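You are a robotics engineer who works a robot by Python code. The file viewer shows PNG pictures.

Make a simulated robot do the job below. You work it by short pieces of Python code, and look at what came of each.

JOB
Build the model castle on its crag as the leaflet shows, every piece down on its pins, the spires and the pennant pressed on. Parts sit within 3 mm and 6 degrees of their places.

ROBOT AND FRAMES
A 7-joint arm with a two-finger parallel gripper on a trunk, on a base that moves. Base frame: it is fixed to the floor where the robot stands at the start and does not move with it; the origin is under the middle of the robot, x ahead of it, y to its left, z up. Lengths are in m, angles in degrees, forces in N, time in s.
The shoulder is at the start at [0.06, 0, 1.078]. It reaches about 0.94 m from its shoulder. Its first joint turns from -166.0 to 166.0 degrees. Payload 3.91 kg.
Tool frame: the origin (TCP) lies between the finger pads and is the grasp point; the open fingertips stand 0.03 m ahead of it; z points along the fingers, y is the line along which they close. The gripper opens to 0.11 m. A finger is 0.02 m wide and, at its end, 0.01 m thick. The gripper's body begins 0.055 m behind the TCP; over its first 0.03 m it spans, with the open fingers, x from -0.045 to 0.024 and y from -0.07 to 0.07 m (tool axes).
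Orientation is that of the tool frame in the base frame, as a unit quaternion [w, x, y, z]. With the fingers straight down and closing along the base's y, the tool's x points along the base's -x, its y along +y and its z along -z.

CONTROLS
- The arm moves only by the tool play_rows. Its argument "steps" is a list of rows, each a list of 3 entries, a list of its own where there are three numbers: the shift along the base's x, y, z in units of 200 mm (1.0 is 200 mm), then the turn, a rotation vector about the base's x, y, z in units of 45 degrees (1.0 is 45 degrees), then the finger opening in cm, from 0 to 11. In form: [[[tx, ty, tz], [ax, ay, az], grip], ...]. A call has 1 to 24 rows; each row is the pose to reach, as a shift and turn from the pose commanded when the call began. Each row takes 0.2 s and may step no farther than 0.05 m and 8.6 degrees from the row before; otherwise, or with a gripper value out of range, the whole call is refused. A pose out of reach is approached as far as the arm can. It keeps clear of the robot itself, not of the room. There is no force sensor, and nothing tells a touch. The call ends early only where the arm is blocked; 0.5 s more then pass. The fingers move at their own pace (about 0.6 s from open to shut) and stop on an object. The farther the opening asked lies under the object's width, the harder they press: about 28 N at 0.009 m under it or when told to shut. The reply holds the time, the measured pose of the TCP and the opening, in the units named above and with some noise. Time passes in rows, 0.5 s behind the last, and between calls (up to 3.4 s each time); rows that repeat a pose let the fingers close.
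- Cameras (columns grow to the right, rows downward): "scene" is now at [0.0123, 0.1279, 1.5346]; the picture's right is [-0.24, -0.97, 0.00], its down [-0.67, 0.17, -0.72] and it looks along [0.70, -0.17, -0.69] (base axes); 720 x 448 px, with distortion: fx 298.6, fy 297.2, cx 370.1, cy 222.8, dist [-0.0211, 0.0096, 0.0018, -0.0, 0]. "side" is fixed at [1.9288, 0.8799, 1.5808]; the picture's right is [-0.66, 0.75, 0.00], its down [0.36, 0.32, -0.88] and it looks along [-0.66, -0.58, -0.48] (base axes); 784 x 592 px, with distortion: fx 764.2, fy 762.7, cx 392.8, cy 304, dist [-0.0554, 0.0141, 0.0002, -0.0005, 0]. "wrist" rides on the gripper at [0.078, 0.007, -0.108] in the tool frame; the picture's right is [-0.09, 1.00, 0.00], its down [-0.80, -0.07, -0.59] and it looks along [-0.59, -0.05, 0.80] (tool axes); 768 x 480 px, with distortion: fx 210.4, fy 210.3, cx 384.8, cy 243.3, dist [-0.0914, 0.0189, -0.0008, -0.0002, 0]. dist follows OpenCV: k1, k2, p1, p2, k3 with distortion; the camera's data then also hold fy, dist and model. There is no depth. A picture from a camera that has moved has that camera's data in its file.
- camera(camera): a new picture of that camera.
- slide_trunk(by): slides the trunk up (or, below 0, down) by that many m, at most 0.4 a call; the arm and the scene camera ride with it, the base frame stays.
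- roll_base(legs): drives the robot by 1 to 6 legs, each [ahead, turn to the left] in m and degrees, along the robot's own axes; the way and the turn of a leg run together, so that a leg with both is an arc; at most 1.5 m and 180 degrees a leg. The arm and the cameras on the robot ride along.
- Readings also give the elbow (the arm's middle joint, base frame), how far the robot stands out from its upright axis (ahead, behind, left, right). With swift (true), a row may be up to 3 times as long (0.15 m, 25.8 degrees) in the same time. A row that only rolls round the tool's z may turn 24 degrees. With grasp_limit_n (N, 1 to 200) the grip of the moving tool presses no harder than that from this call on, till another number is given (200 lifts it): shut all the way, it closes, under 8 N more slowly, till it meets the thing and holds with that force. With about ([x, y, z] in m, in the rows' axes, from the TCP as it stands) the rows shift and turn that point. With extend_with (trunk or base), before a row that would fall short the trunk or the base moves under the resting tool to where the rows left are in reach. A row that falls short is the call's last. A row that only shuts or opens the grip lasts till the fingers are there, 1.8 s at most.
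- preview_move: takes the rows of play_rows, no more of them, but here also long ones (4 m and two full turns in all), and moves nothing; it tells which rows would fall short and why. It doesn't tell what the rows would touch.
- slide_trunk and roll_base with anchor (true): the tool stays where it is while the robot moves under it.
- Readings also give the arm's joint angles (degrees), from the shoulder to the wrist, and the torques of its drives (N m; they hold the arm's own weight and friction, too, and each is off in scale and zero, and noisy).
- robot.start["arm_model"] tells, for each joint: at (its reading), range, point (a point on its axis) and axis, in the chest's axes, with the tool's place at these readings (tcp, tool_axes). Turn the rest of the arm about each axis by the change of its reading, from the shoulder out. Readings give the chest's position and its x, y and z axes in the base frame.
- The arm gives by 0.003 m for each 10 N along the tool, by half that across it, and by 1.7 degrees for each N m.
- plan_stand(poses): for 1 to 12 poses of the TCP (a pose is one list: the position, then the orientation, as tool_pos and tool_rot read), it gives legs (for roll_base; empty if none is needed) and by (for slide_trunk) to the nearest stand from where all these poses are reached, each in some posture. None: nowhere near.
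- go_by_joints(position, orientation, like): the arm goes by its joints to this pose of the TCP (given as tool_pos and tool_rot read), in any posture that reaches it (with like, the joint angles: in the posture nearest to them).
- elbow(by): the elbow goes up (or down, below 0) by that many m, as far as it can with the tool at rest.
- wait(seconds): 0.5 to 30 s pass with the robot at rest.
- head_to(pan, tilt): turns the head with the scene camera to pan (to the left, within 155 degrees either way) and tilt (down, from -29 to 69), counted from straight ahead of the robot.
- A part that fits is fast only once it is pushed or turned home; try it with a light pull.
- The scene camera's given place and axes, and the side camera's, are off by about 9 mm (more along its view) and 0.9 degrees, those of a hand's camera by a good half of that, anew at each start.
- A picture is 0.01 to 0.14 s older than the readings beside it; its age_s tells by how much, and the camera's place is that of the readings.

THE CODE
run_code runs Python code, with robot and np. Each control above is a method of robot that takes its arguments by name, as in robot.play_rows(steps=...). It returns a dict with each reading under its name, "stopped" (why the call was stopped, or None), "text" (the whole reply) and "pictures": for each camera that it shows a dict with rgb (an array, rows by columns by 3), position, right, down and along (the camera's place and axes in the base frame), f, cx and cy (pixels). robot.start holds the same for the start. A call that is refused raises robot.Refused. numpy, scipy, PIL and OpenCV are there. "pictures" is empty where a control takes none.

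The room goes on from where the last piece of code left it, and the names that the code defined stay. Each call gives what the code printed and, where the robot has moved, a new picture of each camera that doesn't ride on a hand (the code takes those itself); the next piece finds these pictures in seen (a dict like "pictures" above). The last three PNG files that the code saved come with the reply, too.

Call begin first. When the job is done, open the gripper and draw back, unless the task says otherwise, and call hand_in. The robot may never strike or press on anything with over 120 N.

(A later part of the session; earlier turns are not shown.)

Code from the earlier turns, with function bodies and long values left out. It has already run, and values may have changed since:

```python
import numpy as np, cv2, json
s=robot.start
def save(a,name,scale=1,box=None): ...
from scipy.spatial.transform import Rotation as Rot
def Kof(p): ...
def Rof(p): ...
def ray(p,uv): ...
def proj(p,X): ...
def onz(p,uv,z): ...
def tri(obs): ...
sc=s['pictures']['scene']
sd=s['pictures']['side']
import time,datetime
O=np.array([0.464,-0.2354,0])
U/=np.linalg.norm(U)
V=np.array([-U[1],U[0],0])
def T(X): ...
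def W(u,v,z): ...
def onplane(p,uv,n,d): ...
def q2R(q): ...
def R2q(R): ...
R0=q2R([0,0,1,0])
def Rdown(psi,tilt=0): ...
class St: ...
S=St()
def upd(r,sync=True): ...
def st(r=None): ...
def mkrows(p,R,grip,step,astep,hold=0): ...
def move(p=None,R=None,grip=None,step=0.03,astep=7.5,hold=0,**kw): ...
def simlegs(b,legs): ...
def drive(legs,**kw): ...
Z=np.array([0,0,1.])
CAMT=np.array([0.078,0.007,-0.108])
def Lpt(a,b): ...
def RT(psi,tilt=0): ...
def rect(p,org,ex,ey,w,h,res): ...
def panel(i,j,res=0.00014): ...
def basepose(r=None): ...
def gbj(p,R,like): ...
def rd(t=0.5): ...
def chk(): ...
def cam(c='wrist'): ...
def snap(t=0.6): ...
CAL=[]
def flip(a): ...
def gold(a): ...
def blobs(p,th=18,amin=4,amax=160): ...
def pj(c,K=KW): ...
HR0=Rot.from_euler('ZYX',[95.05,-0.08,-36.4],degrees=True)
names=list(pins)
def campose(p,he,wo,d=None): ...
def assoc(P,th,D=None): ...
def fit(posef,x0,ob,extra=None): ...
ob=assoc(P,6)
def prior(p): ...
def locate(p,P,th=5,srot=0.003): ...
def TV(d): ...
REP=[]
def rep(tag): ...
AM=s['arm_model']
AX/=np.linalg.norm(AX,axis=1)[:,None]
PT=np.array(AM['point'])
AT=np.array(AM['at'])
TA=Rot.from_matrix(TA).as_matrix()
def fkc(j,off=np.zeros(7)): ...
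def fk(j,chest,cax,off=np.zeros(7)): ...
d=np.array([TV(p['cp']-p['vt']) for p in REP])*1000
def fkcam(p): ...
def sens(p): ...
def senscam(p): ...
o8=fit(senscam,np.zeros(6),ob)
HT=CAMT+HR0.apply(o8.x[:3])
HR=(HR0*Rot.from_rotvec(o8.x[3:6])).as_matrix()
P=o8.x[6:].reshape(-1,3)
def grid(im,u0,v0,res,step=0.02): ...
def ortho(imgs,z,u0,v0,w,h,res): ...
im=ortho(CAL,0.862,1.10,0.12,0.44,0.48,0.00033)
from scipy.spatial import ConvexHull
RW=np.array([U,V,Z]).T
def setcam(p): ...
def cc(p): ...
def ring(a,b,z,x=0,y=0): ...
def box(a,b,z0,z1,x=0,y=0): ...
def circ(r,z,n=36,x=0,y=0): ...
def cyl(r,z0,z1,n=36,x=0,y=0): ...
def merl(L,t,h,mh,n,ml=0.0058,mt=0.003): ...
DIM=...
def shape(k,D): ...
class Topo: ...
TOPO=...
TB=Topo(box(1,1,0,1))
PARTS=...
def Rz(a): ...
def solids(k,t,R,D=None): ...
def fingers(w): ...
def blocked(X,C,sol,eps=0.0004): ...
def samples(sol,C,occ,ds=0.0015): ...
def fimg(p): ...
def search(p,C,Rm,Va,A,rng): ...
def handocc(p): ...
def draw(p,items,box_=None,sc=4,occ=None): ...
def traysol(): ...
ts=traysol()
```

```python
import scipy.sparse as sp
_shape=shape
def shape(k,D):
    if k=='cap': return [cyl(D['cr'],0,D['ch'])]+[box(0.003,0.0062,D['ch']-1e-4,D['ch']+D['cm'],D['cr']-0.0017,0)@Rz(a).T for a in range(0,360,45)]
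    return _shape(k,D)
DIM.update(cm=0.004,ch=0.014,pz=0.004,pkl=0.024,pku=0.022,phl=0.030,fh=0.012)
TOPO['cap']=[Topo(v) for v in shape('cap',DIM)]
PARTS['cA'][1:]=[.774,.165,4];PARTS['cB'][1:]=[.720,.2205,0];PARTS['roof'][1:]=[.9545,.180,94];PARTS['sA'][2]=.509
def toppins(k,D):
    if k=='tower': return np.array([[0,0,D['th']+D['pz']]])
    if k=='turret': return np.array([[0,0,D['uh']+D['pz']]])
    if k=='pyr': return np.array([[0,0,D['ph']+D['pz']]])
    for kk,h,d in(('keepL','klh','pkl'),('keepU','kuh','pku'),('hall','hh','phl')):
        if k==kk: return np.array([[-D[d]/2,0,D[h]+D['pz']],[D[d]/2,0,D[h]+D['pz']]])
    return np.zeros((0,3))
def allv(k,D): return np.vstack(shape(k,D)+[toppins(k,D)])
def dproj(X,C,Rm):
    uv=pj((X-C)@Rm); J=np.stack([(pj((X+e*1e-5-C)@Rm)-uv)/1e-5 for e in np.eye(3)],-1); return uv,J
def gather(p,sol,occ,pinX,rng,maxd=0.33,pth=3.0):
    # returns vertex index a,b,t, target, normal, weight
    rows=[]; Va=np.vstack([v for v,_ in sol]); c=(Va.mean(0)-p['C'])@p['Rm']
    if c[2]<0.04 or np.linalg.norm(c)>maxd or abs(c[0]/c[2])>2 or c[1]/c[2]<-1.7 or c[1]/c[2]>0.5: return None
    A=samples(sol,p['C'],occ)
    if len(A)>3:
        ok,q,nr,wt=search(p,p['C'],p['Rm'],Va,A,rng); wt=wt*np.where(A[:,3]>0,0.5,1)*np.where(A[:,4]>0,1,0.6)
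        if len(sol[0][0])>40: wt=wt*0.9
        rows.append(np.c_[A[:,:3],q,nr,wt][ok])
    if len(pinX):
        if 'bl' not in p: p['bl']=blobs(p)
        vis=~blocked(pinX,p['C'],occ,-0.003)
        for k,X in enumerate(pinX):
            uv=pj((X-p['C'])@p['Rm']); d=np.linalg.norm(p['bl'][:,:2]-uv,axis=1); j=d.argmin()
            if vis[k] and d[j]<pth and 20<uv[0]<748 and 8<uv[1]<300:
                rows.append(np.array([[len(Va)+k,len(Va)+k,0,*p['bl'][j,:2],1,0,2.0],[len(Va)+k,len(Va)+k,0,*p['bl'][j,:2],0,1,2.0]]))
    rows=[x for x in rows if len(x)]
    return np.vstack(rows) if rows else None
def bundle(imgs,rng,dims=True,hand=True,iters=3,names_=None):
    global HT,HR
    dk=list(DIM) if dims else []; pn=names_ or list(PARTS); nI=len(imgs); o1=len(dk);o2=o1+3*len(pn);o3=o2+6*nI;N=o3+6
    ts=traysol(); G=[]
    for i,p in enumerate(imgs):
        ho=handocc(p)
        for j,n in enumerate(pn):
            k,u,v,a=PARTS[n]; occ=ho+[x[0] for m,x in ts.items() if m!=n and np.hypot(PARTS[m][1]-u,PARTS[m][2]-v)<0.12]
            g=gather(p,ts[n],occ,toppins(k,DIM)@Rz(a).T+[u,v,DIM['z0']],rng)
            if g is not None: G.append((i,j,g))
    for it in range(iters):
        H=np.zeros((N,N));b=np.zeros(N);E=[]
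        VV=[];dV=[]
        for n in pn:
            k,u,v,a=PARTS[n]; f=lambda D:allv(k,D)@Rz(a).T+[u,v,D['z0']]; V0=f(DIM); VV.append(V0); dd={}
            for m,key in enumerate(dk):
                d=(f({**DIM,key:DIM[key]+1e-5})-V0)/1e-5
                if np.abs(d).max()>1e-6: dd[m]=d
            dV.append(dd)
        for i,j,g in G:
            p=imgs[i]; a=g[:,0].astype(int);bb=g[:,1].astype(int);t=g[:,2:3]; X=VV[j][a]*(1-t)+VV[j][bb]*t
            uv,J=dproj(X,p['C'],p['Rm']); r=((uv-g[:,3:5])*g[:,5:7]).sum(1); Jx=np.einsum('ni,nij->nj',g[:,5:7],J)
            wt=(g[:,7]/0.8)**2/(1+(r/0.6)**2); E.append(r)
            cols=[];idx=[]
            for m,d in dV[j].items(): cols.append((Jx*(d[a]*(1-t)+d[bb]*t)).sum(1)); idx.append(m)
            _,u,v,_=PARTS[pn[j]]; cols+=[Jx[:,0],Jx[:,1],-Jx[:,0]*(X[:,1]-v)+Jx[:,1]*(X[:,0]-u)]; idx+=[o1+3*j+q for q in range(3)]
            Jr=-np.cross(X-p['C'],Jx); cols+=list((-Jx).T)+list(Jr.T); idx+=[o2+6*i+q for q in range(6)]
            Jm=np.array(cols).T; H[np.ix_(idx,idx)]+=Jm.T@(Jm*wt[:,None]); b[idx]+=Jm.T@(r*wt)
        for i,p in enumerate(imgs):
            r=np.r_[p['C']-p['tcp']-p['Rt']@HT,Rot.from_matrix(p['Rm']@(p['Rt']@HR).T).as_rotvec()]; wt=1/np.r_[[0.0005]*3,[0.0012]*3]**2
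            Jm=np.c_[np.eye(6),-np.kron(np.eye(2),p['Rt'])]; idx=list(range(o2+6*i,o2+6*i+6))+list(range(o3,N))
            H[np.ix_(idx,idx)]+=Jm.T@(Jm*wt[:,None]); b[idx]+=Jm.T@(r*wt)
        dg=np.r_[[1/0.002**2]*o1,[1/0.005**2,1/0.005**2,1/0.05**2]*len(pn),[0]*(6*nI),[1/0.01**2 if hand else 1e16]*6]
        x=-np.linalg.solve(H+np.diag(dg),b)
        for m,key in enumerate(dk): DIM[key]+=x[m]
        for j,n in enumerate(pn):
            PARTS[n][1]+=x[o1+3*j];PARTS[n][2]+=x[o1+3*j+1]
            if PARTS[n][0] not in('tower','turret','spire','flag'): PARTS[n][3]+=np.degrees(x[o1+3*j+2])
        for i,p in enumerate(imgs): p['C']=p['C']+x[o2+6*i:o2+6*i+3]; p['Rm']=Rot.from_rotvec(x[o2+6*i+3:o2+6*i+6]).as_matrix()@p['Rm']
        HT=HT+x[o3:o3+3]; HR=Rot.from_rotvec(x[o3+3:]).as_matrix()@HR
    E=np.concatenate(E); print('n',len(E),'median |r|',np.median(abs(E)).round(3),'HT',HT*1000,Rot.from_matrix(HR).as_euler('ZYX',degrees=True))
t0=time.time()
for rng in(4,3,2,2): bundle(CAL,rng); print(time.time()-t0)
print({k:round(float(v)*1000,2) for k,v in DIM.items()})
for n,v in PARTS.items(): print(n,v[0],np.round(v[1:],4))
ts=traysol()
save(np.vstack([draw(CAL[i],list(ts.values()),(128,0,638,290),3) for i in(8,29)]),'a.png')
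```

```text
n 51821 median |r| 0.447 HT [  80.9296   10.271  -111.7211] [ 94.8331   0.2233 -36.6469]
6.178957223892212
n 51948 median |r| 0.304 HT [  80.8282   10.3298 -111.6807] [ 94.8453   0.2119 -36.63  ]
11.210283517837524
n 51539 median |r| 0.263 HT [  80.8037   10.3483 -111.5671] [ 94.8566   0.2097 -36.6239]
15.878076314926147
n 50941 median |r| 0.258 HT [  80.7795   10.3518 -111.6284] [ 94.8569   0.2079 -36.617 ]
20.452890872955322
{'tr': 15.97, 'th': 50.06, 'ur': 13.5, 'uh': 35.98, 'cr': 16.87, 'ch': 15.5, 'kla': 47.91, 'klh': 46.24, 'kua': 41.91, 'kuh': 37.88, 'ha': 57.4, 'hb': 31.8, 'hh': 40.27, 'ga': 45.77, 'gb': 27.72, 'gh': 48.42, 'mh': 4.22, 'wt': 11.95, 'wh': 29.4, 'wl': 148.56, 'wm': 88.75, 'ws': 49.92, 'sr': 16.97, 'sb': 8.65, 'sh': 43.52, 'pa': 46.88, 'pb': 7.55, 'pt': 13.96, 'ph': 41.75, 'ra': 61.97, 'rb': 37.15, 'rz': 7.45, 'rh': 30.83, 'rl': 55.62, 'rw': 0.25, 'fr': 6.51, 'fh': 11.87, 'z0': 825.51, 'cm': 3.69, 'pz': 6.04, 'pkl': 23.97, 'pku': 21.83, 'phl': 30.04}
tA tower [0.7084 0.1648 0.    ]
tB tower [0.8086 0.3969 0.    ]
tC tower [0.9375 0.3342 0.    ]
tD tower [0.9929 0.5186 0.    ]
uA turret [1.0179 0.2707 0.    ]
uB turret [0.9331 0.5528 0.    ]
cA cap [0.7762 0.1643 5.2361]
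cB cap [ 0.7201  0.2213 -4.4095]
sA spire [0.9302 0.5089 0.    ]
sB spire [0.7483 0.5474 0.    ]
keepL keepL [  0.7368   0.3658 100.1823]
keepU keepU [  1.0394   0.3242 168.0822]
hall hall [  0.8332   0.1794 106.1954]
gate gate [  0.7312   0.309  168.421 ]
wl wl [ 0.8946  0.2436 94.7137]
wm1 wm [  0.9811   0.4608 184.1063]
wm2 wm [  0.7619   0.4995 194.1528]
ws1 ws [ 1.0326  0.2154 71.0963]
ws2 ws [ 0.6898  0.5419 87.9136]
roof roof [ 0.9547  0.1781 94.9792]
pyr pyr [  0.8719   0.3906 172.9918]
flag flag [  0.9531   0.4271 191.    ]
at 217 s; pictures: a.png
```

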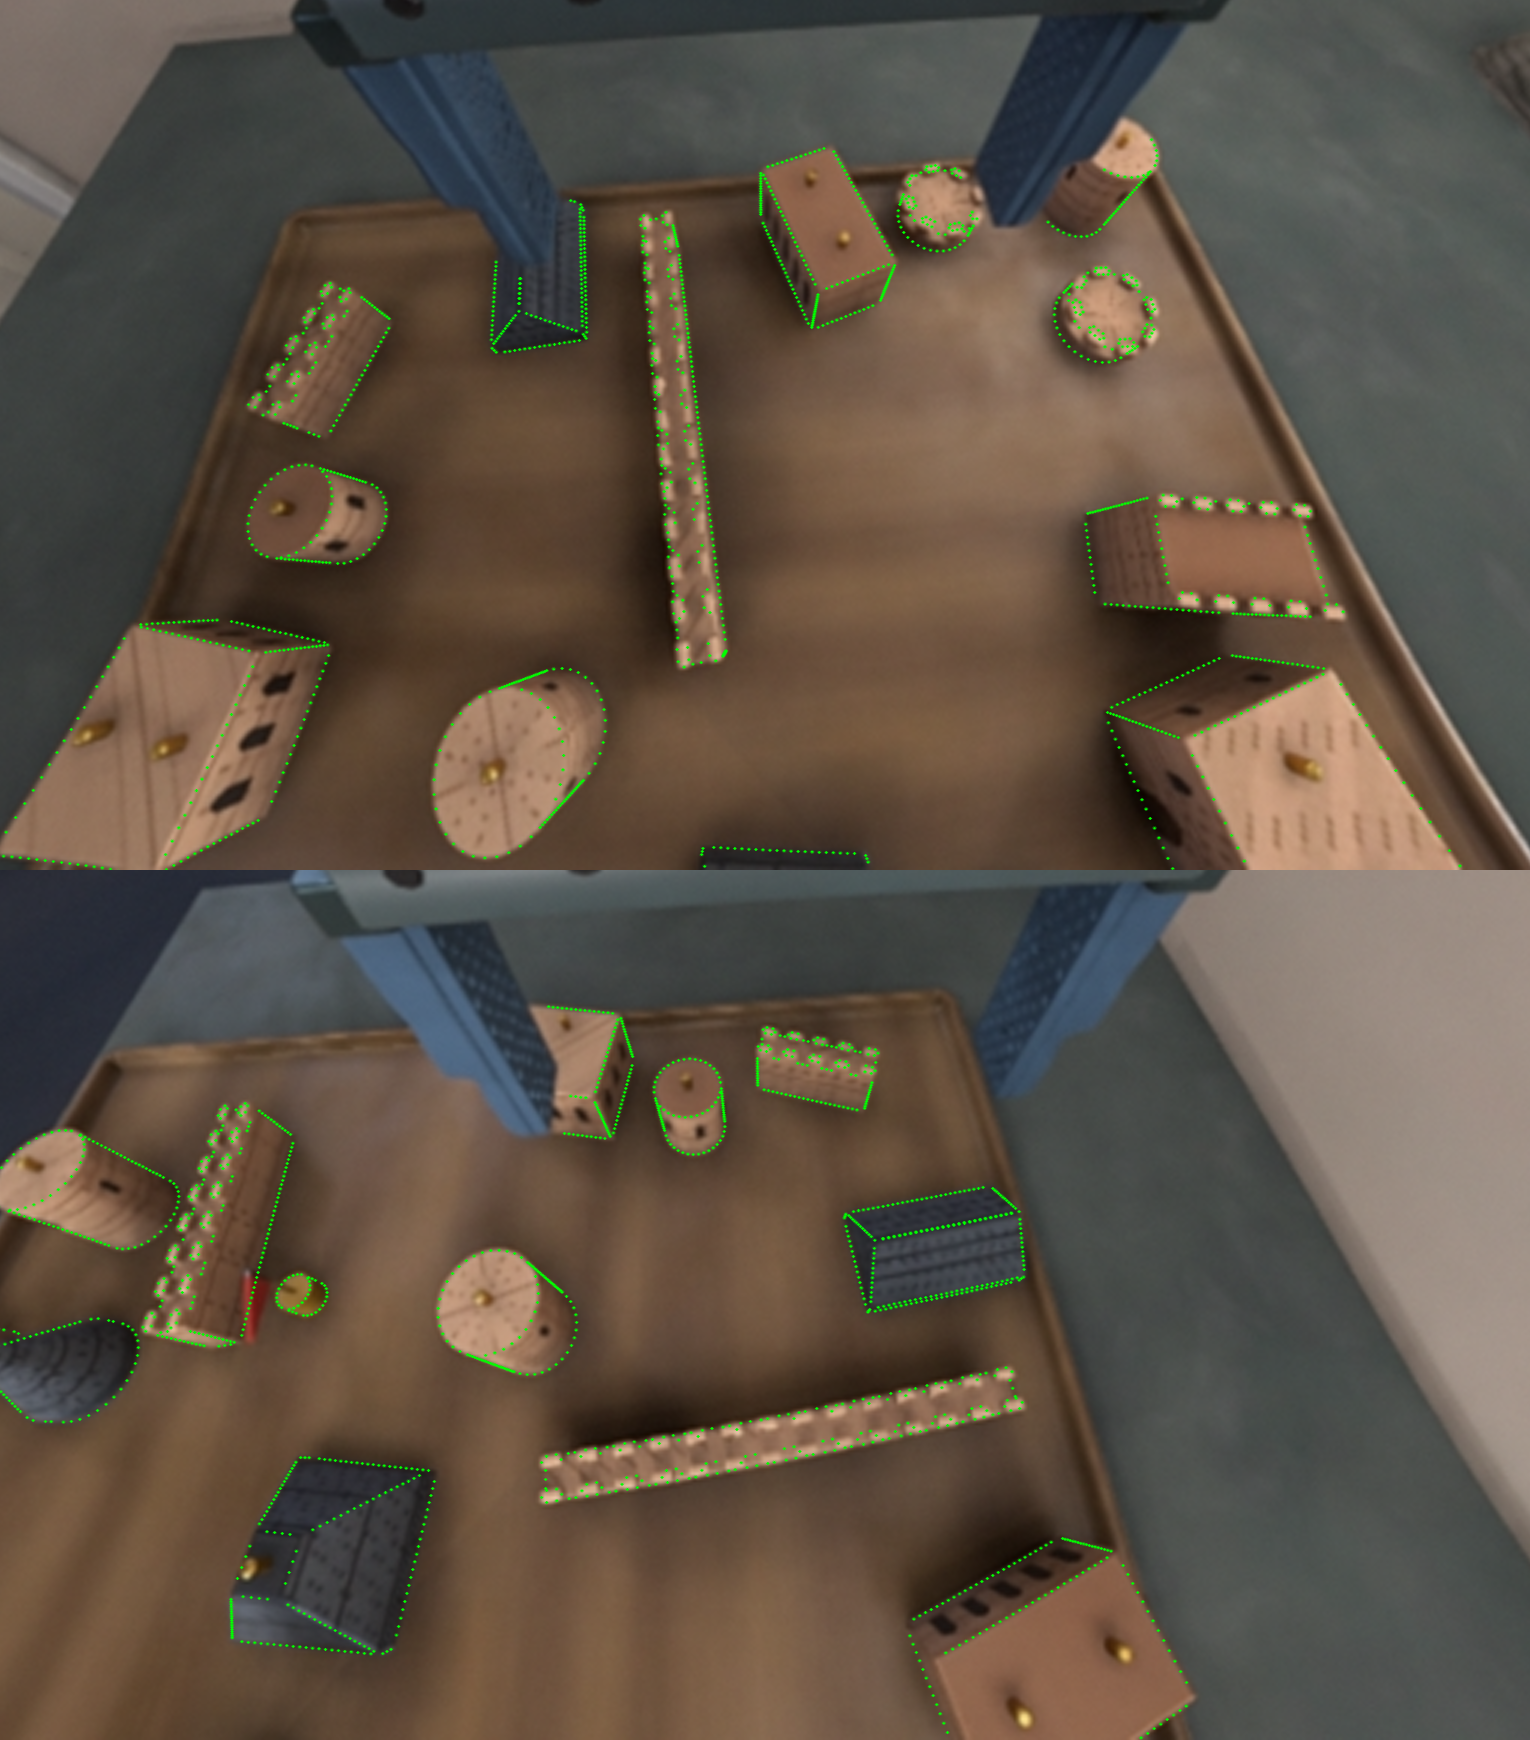

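```python
def texmap(X,Nn,imgs,occ,k=3):
    sh=X.shape[:2]; X=X.reshape(-1,3);Nn=Nn.reshape(-1,3); acc=np.zeros((len(X),3));ws=np.zeros(len(X))
    for p in imgs:
        d=p['C']-X; L=np.linalg.norm(d,axis=1); cs=(d*Nn).sum(1)/L; c=(X-p['C'])@p['Rm']
        ok=(cs>0.15)&(c[:,2]>0.04)
        if not ok.any(): continue
        uv=pj(c); ok&=(uv[:,0]>20)&(uv[:,0]<748)&(uv[:,1]>3)&(uv[:,1]<300)&(abs(c[:,0]/c[:,2])<2)
        if not ok.any(): continue
        ok[ok]&=~blocked(X[ok],p['C'],occ+handocc(p),-0.001)
        col=cv2.remap(p['rgb'],uv[:,0].reshape(sh).astype('f4'),uv[:,1].reshape(sh).astype('f4'),cv2.INTER_CUBIC).reshape(-1,3)
        wt=np.where(ok,(cs/L/np.clip(c[:,2]/L,.3,1))**6,0); acc+=col*wt[:,None];ws+=wt
    return (acc/(ws[:,None]+1e-9)).reshape(*sh,3).clip(0,255).astype('u1')
def unroll(k,t,R,imgs,occ,res=0.00033):
    D=DIM
    if k in('tower','turret'):
        r,h=(D['tr'],D['th']) if k=='tower' else (D['ur'],D['uh'])
        a,z=np.meshgrid(np.radians(np.arange(360)),np.arange(h,0,-res)); Nn=np.stack([np.cos(a),np.sin(a),0*a],-1); X=Nn*r+z[...,None]*Z
        return texmap(X@R.T+t,Nn@R.T,imgs,occ)
    a_,b_,h={'keepL':('kla','kla','klh'),'keepU':('kua','kua','kuh'),'hall':('ha','hb','hh'),'gate':('ga','gb','gh')}[k]; out=[]
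    for q in range(4):
        wv,dv=(D[a_],D[b_]) if q%2==0 else (D[b_],D[a_]); x,z=np.meshgrid(np.arange(-wv/2,wv/2,res),np.arange(D[h],0,-res))
        X=np.stack([x,0*x-dv/2,z],-1)@Rz(90*q).T; Nn=np.broadcast_to(Rz(90*q)@[0,-1,0],X.shape)
        out+=[texmap(X@R.T+t,Nn@R.T,imgs,occ),np.full((len(x),6,3),255,'u1')]
    return np.hstack(out)
def sheet(ims,cols,labels=None):
    h=max(i.shape[0] for i in ims)+16;w=max(i.shape[1] for i in ims)+6; rows=-(-len(ims)//cols); o=np.full((rows*h,cols*w,3),40,'u1')
    for n,i in enumerate(ims):
        y,x=n//cols*h,n%cols*w; o[y+16:y+16+i.shape[0],x:x+i.shape[1]]=i
        if labels: cv2.putText(o,str(labels[n]),(x+2,y+12),0,0.45,(255,255,0),1)
    return o
UN={}
for n in['tA','tB','tC','tD','uA','uB','keepL','keepU','hall','gate']:
    k,u,v,a=PARTS[n]; UN[n]=unroll(k,np.array([u,v,DIM['z0']]),Rz(a),CAL,[x[0] for m,x in ts.items() if m!=n and np.hypot(PARTS[m][1]-u,PARTS[m][2]-v)<0.1])
save(sheet(list(UN.values()),2,list(UN)),'a.png',1.3)
p=CAL[6]; im=cv2.resize(p['rgb'],None,fx=4,fy=4,interpolation=cv2.INTER_CUBIC)
for Vv,tp in fingers(p['w']):
    uv=pj((Vv-HT)@HR)
    for a,b,_,_ in tp.E: cv2.line(im,tuple(((uv[a]+.5)*4).astype(int)),tuple(((uv[b]+.5)*4).astype(int)),(0,255,0),1)
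save(flip(im[180*4:340*4,190*4:570*4]),'b.png')
```

```text
at 217 s; pictures: a.png, b.png
```

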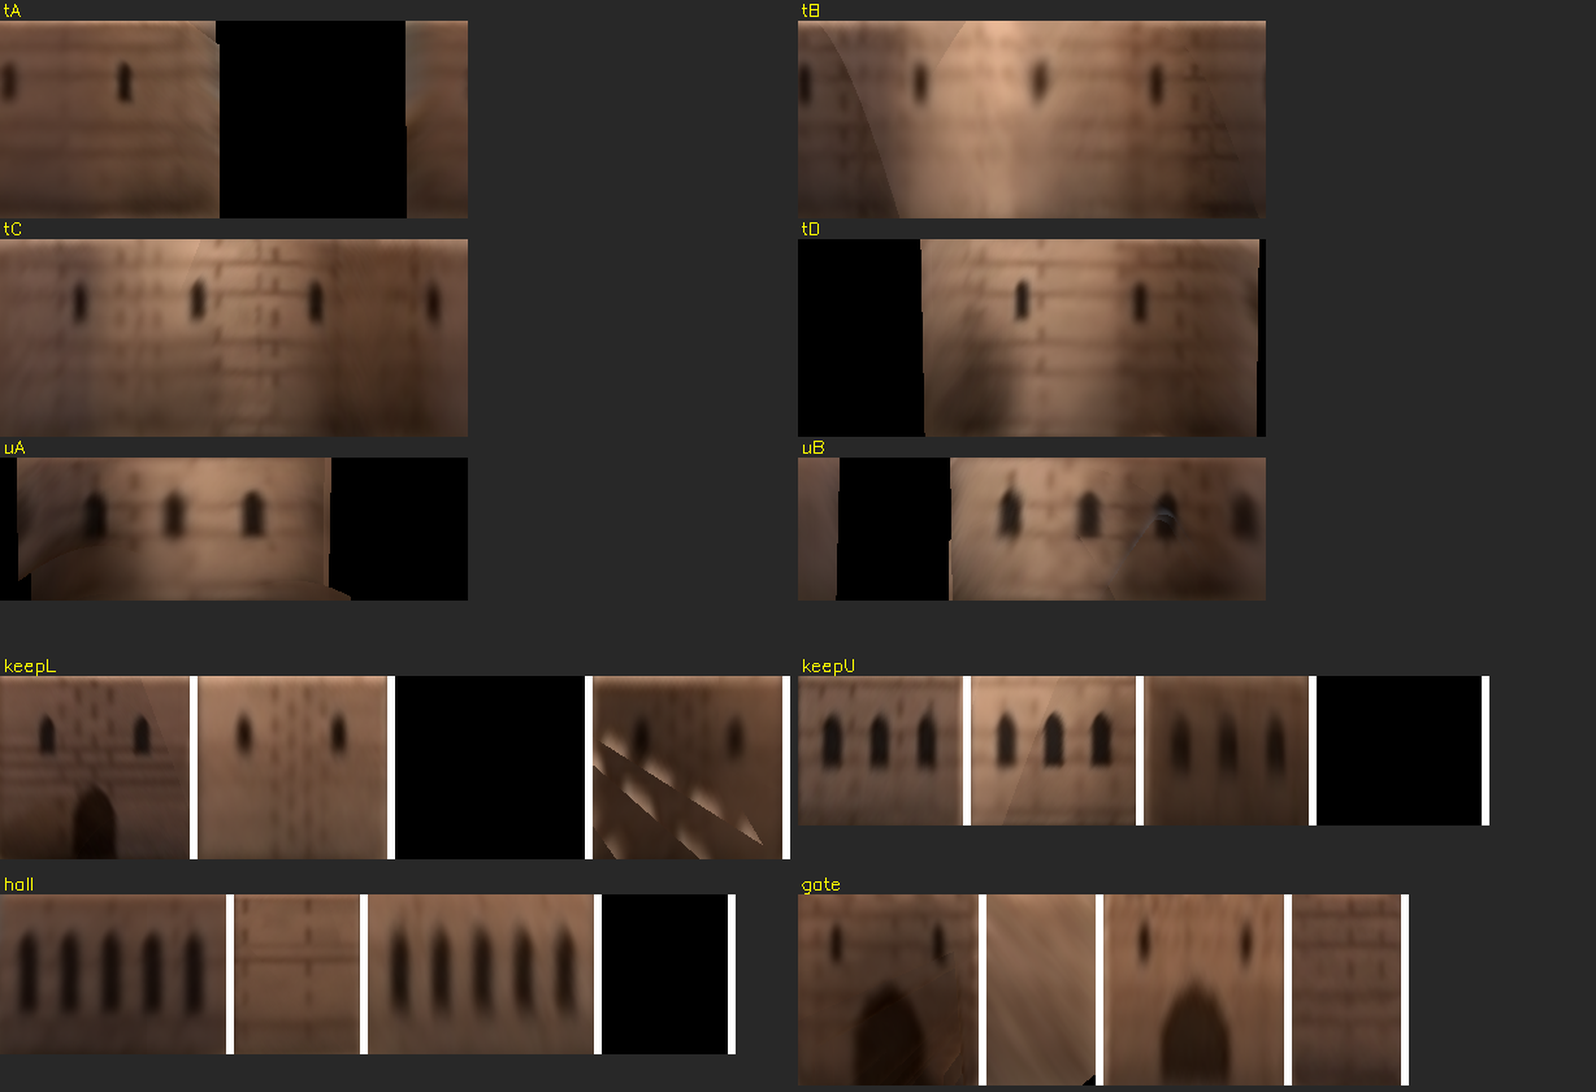

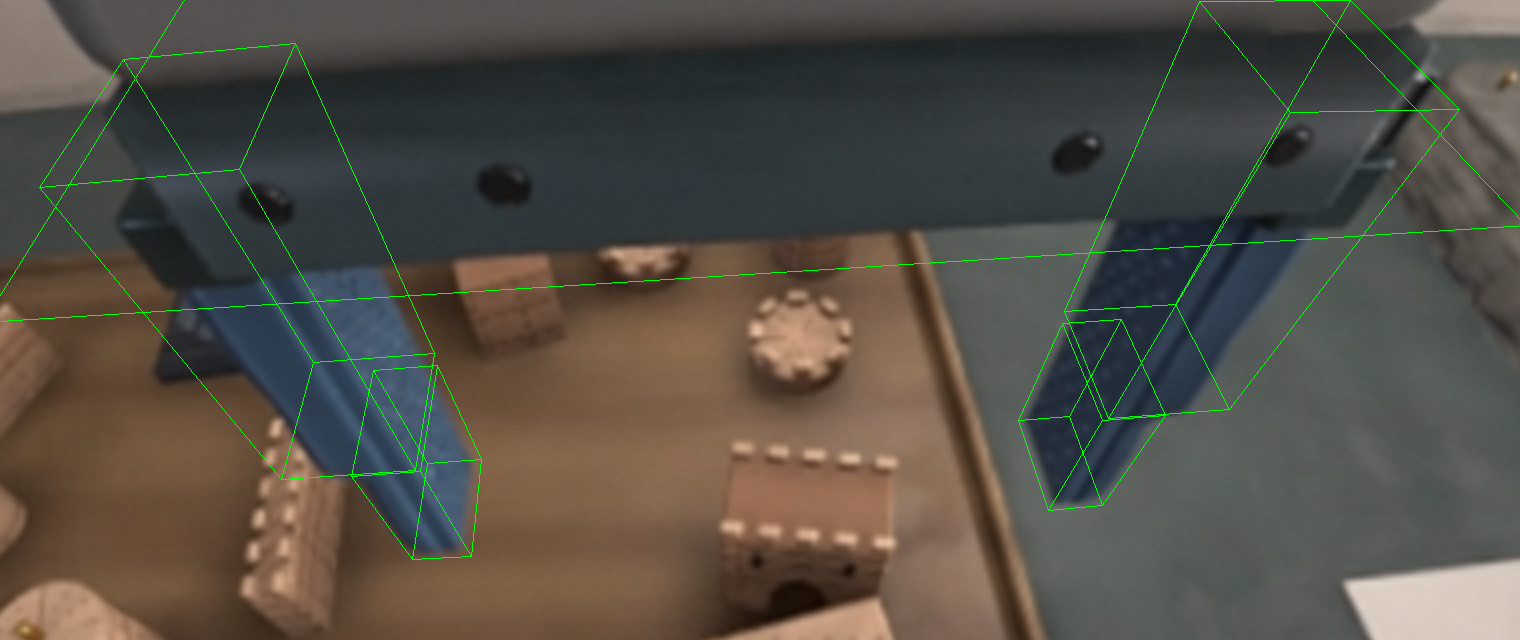

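```python
cp_side={'back_far_tower':(390+111/4,140+505/4),'front_far_tower':(390+319/4,140+562/4),'front_near_tower':(390+468/4,140+435/4),'back_near_tower':(390+271/4,140+388/4)}
cp_sc={'back_far_tower':(130+702/3,598/3),'front_far_tower':(130+602/3,626/3),'front_near_tower':(130+658/3,738/3),'back_near_tower':(130+772/3,702/3)}
for k in cp_side: X,e=tri([(sd,cp_side[k]),(sc,cp_sc[k])]); print(k,T(X),e)
ims=[rect(cc(CAL[i]),W(0.48,0.02,0.872),-U,V,0.36,0.32,0.0005) for i in(0,16,17)]
ims.append(rect(sd,W(0.48,0.02,0.872),-U,V,0.36,0.32,0.0005))
save(sheet([cv2.addWeighted(i,0.8,grid(i,0.48,0.02,0.0005,0.04),0.2,0) for i in ims],2),'a.png')
```

```text
back_far_tower [0.3665 0.1195 0.8748] [0.0025, 0.0025]
front_far_tower [0.3711 0.2415 0.8737] [0.0032, 0.0032]
front_near_tower [0.1885 0.2497 0.874 ] [0.0025, 0.0025]
back_near_tower [0.1831 0.1258 0.8741] [0.003, 0.003]
at 217 s; pictures: a.png
```

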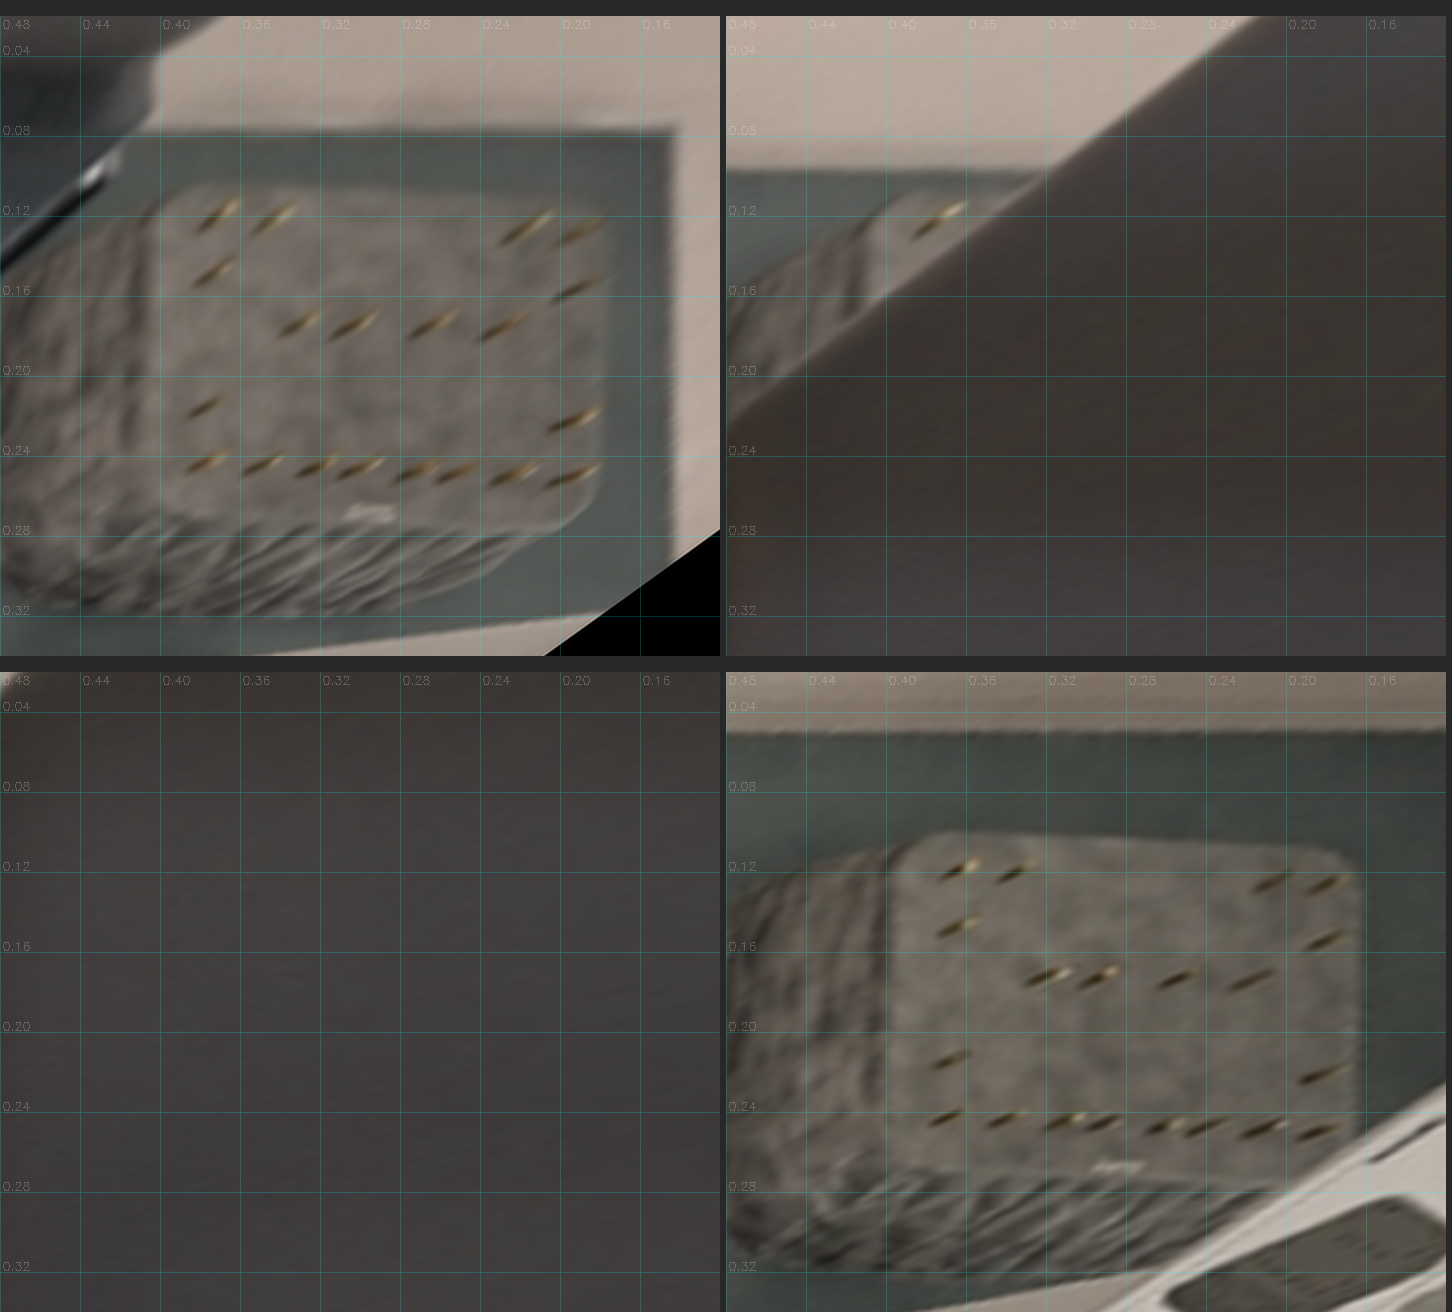

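```python
DIM.update(rw=0.0006)
SC={n:dict(k=k,t=np.array([u,v,DIM['z0']]),R=Rz(a)) for n,(k,u,v,a) in PARTS.items()}
S.a=0.0; S.d=np.zeros(3); S.held=None; S.pins=np.zeros((0,3))
def yawof(R): return np.degrees(np.arctan2(R[1,0],R[0,0]))
def wrap(a,m=360): return (a+m/2)%m-m/2
def setcam(p):
    t,R=sens(p); p['t0']=T(t); p['R0']=RW.T@R; p['tcp']=Rz(S.a)@p['t0']+S.d; p['Rt']=Rz(S.a)@p['R0']; p['C']=p['tcp']+p['Rt']@HT; p['Rm']=p['Rt']@HR; return p
def shot(t=0.5): return setcam(snap(t))
def hsol(p,h=None):
    h=h or S.held; return solids(h['k'],p['tcp']+p['Rt']@h['t'],p['Rt']@h['R'])
def track(p,rngs=(3,2),sp=0.002,sr=0.0015,free=(),hp=None,pth=None,skip=(),verbose=True):
    # refine hand pose in map; optionally poses of 'free' parts {name:sigmas} and of the held part (hp sigmas)
    free=dict(free); t00=p['tcp'].copy();R00=p['Rt'].copy(); f00={n:(SC[n]['t'].copy(),SC[n]['R'].copy()) for n in free}
    h=S.held; h00=(h['t'].copy(),h['R'].copy()) if h else None
    x=np.zeros(6+6*len(free)+(6 if hp is not None else 0)); sig=np.r_[[sp]*3,[sr]*3,*[free[n] for n in free],[] if hp is None else hp]
    rv=lambda v:Rot.from_rotvec(v).as_matrix()
    def unpack(x):
        t=t00+x[:3];R=rv(x[3:6])@R00; F={n:(f00[n][0]+x[6+6*i:9+6*i],rv(x[9+6*i:12+6*i])@f00[n][1]) for i,n in enumerate(free)}
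        return t,R,F,(h00 if hp is None else (h00[0]+x[-6:-3],rv(x[-3:])@h00[1]))
    for rng in rngs:
        near={n:o for n,o in SC.items() if np.linalg.norm(o['t']-p['C'])<0.42}
        so={n:solids(o['k'],o['t'],o['R']) for n,o in near.items()}; ho=handocc(p); hs=hsol(p) if h else []
        G=[]
        def add(tag,g,Vl):
            if g is not None: G.append((tag,Vl[g[:,0].astype(int)]*(1-g[:,2:3])+Vl[g[:,1].astype(int)]*g[:,2:3],g))
        for n,o in near.items():
            if n in skip: continue
            occ=ho+hs[:1]+[x_[0] for m,x_ in so.items() if m!=n and np.linalg.norm(near[m]['t']-o['t'])<0.15]
            add(n,gather(p,so[n],occ,toppins(o['k'],DIM)@o['R'].T+o['t'],rng,0.36,pth or rng+0.5),allv(o['k'],DIM))
        if len(S.pins):
            if 'bl' not in p: p['bl']=blobs(p,12)
            vis=~blocked(S.pins,p['C'],ho+hs[:1]+[x_[0] for x_ in so.values()],-0.003); rows=[]
            for k,X in enumerate(S.pins):
                c=(X-p['C'])@p['Rm']; uv=pj(c); d=np.linalg.norm(p['bl'][:,:2]-uv,axis=1); j=d.argmin()
                if vis[k] and np.linalg.norm(c)<0.36 and d[j]<(pth or rng+0.5) and 20<uv[0]<748 and 8<uv[1]<300: rows+=[[k,k,0,*p['bl'][j,:2],1,0,3.0],[k,k,0,*p['bl'][j,:2],0,1,3.0]]
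            if rows: add('pins',np.array(rows),S.pins)
        if hp is not None:
            add('held',gather(p,hs,ho,(toppins(h['k'],DIM)@h['R'].T+h['t'])@p['Rt'].T+p['tcp'],rng,0.36,rng+0.5),allv(h['k'],DIM))
        def resid(x,split=False):
            t,R,F,hh=unpack(x); C=t+R@HT;Rm=R@HR; out=[]
            for tag,Xl,g in G:
                if tag=='pins': c=(Xl-C)@Rm
                elif tag=='held': c=(Xl@hh[1].T+hh[0]-HT)@HR
                else: tt,RR=F[tag] if tag in F else (SC[tag]['t'],SC[tag]['R']); c=(Xl@RR.T+tt-C)@Rm
                out.append(((pj(c)-g[:,3:5])*g[:,5:7]).sum(1))
            return out if split else np.concatenate(out)
        if not G: print('nothing seen'); return None
        w0=np.concatenate([g[:,7] for _,_,g in G])/0.8
        for it in range(5):
            r=resid(x); J=np.array([(resid(x+e*1e-6)-r)/1e-6 for e in np.eye(len(x))]).T; wt=w0**2/(1+(r/max(0.5,rng/4))**2)
            Hh=J.T@(J*wt[:,None])+np.diag(1/sig**2); x=x-np.linalg.solve(Hh,J.T@(r*wt)+x/sig**2)
        t,R,F,hh=unpack(x); p['tcp']=t;p['Rt']=R;p['C']=t+R@HT;p['Rm']=R@HR
        for n in F: SC[n]['t'],SC[n]['R']=F[n]
        if hp is not None: h['t'],h['R']=hh
    rs=resid(x,True); p['q']={tag:(len(r),round(float(np.median(abs(r))),2)) for (tag,_,_),r in zip(G,rs)}; p['sd']=np.sqrt(np.diag(np.linalg.inv(Hh))); p['dx']=x
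    if verbose: print('  trk d',(x[:3]*1000).round(2),np.degrees(x[3:6]).round(2),'n',sum(len(r) for r in rs),'med',np.median(abs(np.concatenate(rs))).round(2))
    return p
p0=W(0.86,0.30,0.95); move(p0,RT(-90)); prev=None
def probe(tag):
    global prev
    p=shot(); s0=p['tcp'].copy(); track(p,verbose=False); e=(p['tcp']-T(S.p))*1000
    print(tag,'err',e.round(2),'change',None if prev is None else (e-prev).round(2),'sens-vis',((s0-p['tcp'])*1000).round(2),'rot',np.degrees(p['dx'][3:6]).round(2)); prev=e
t0=time.time(); probe('start')
for step in (0.001,0.002,0.005):
    for k in range(2):
        move(p0-Z*0.02,step=step); probe('dn %g'%step); move(p0,step=step); probe('up %g'%step)
print(time.time()-t0)
```

```text
start err [-0.78  1.27 -0.05] change None sens-vis [-1.04  0.31 -0.58] rot [-0.09 -0.02  0.02]
dn 0.001 err [-0.69  1.49  0.18] change [0.09 0.22 0.23] sens-vis [-0.32  0.22 -0.11] rot [-0.07 -0.03 -0.08]
up 0.001 err [-1.52  0.91  0.69] change [-0.83 -0.58  0.51] sens-vis [-0.64 -0.13  0.2 ] rot [-0.04 -0.01  0.  ]
dn 0.001 err [-0.89 -0.07 -0.39] change [ 0.64 -0.98 -1.08] sens-vis [-0.72  0.18 -0.68] rot [-0.08 -0.03 -0.05]
up 0.001 err [-0.63  0.87 -0.29] change [0.26 0.94 0.1 ] sens-vis [-0.99 -0.09 -0.28] rot [-0.06 -0.01  0.02]
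dn 0.002 err [-1.27  1.05  0.24] change [-0.64  0.18  0.53] sens-vis [-0.22  0.12 -0.26] rot [-0.08 -0.02 -0.01]
up 0.002 err [-0.22  1.14  0.58] change [1.05 0.09 0.35] sens-vis [-0.95  0.13 -0.48] rot [-0.04 -0.05 -0.03]
dn 0.002 err [-0.93  0.58 -0.06] change [-0.71 -0.56 -0.64] sens-vis [-0.63  0.33 -0.51] rot [-0.07  0.01 -0.05]
up 0.002 err [-0.32  0.97  1.09] change [0.61 0.4  1.15] sens-vis [-0.88 -0.14 -0.24] rot [-0.05 -0.01  0.06]
dn 0.005 err [0.9  0.57 1.31] change [ 1.22 -0.41  0.22] sens-vis [-0.44 -0.13 -0.26] rot [-0.07 -0.01 -0.05]
up 0.005 err [-0.22  0.73  0.92] change [-1.12  0.16 -0.39] sens-vis [-0.35  0.11  0.23] rot [-0.05 -0.03  0.03]
dn 0.005 err [-0.43  0.99  1.43] change [-0.21  0.26  0.51] sens-vis [-0.26  0.1   0.14] rot [-0.13 -0.   -0.07]
up 0.005 err [-1.37  1.19  0.78] change [-0.94  0.2  -0.65] sens-vis [-0.75 -0.26 -0.61] rot [-0.06  0.01 -0.01]
37.46719288825989
at 256 s; pictures: scene, side
```

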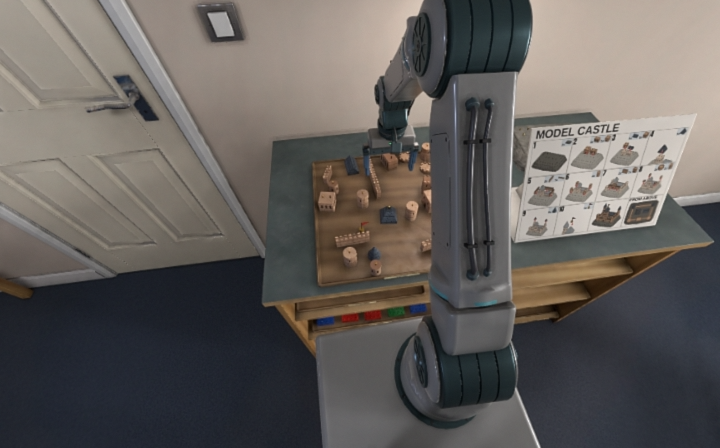

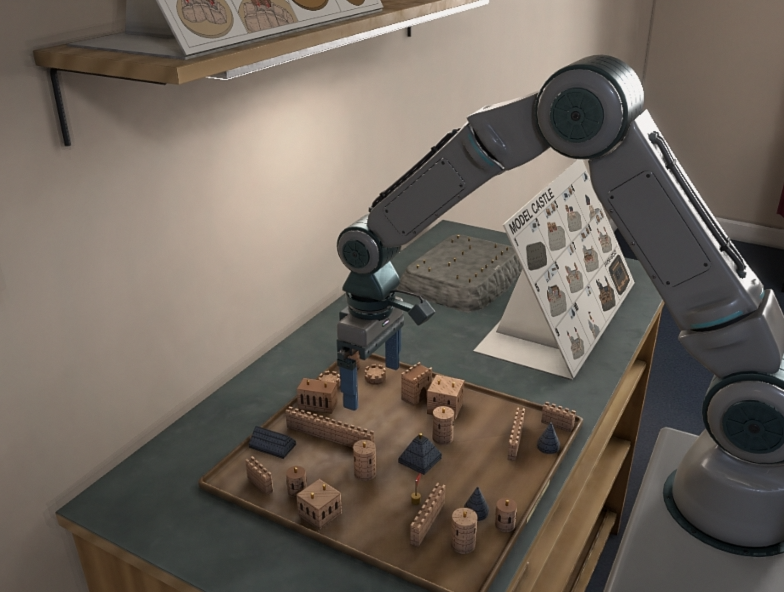

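```python
from scipy.spatial import cKDTree
R0m=R0.as_matrix()
def RM(psi): return Rz(psi)@R0m
def psiof(R): return yawof(R@R0m.T)
S.te=np.zeros(3); S.re=np.zeros(3)
def tocmd(t,R): return O+RW@(Rz(-S.a)@(np.array(t)-S.d)+S.te), Rot.from_matrix(RW@Rot.from_rotvec(S.re).as_matrix()@Rz(-S.a)@R)
def frmcmd(): return Rz(S.a)@(T(S.p)-S.te)+S.d, Rz(S.a)@Rot.from_rotvec(-S.re).as_matrix()@RW.T@S.R.as_matrix()
def learn(p,g=0.6,mask=(1,1,1)):
    te=T(p['cp'])-Rz(-S.a)@(p['tcp']-S.d); re=Rot.from_matrix(RW.T@p['cR'].as_matrix()@(Rz(-S.a)@p['Rt']).T).as_rotvec()
    S.te=S.te+g*(te-S.te)*np.array(mask); S.re=S.re+g*(re-S.re)
def go(t=None,R=None,**kw):
    t0_,R0_=frmcmd(); t=t0_ if t is None else t; R=R0_ if R is None else R
    r=move(*tocmd(t,R),**kw)
    if r['stopped']: raise RuntimeError('stopped: %s'%r['stopped'])
    return r
def goyaw(t,psi,**kw):
    # turn by plain yaw interpolation (psi is not wrapped, relative to S.psi)
    t0_,_=frmcmd(); n=int(abs(psi-S.psi)//120)+1; p0_=S.psi
    for i in range(1,n+1): go(t0_+(np.array(t)-t0_)*i/n,RM(p0_+(psi-p0_)*i/n),**kw)
    S.psi=psi
S.psi=-90
def surf(Vv,tp,ds=0.0015):
    h=ConvexHull(Vv); out=[]
    for a,b,c in Vv[h.simplices]:
        n=int(max(np.linalg.norm(b-a),np.linalg.norm(c-a),np.linalg.norm(c-b))/ds)+1; i,j=np.mgrid[:n+1,:n+1]; m=i+j<=n
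        out.append(a+(b-a)*(i[m]/n)[:,None]+(c-a)*(j[m]/n)[:,None])
    X=np.vstack(out); _,ix=np.unique(np.round(X/ds*1.5),axis=0,return_index=True); return X[ix]
def cloud(k):
    X=[surf(v,None) for v in shape(k,DIM)]
    for q in toppins(k,DIM): X.append(surf(cyl(0.002,q[2]-DIM['pz'],q[2]+0.004,8,q[0],q[1]),None))
    if k=='flag': X+=[surf(box(0.003,0.003,0.012,0.042),None),surf(box(0.024,0.002,0.028,0.042,0.012,0),None)]
    return np.vstack(X)
CL={k:cloud(k) for k in TOPO}
def handboxes(w):
    B=[]
    for sg in(-1,1): B+=[('tip',[0,sg*(w/2+0.005),0.015],[0.01,0.005,0.015]),('fing',[0,sg*(w/2+0.0085),-0.028],[0.01,0.0085,0.028])]
    return B+[('body',[-0.0105,0,-0.07],[0.0345,0.075,0.015]),('body2',[-0.0105,0,-0.11],[0.04,0.085,0.025]),('cam',[0.085,0.008,-0.118],[0.028,0.03,0.026])]
def clear(t,R,w,scene,skip=(),extra=None):
    res_={}; items=[(n,CL[o['k']]@o['R'].T+o['t']) for n,o in scene.items() if n not in skip and np.linalg.norm(o['t'][:2]-t[:2])<0.25]+(extra or [])
    for n,X in items:
        Xl=(X-t)@R; best=(9,'')
        for nm,c,h in handboxes(w):
            q=abs(Xl-c)-h; d=(np.linalg.norm(np.maximum(q,0),axis=1)+np.minimum(q.max(1),0)).min(); best=min(best,(d,nm))
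        res_[n]=best
    return [(n,nm,round(d*1000,1)) for n,(d,nm) in sorted(res_.items(),key=lambda x:x[1][0])[:2]]
# tray rim from the pictures
for i,(u0,v0) in zip((9,7,3,1),[(1.10,0.12),(0.76,0.12),(1.10,0.50),(0.76,0.50)]): pass
ims=[]
for ii,(u0,v0) in [((9,),(1.10,0.12)),((11,),(1.10,0.12)),((7,),(0.76,0.12)),((30,),(0.76,0.12)),((3,),(1.10,0.49)),((25,),(1.10,0.49)),((1,),(0.76,0.49)),((16,),(0.76,0.49))]:
    im=rect(cc(CAL[ii[0]]),W(u0,v0,0.836),-U,V,0.12,0.10,0.00033); ims.append(cv2.addWeighted(im,0.75,grid(im,u0,v0,0.00033),0.25,0))
save(sheet(ims,4),'a.png')
```

```text
at 256 s; pictures: a.png
```

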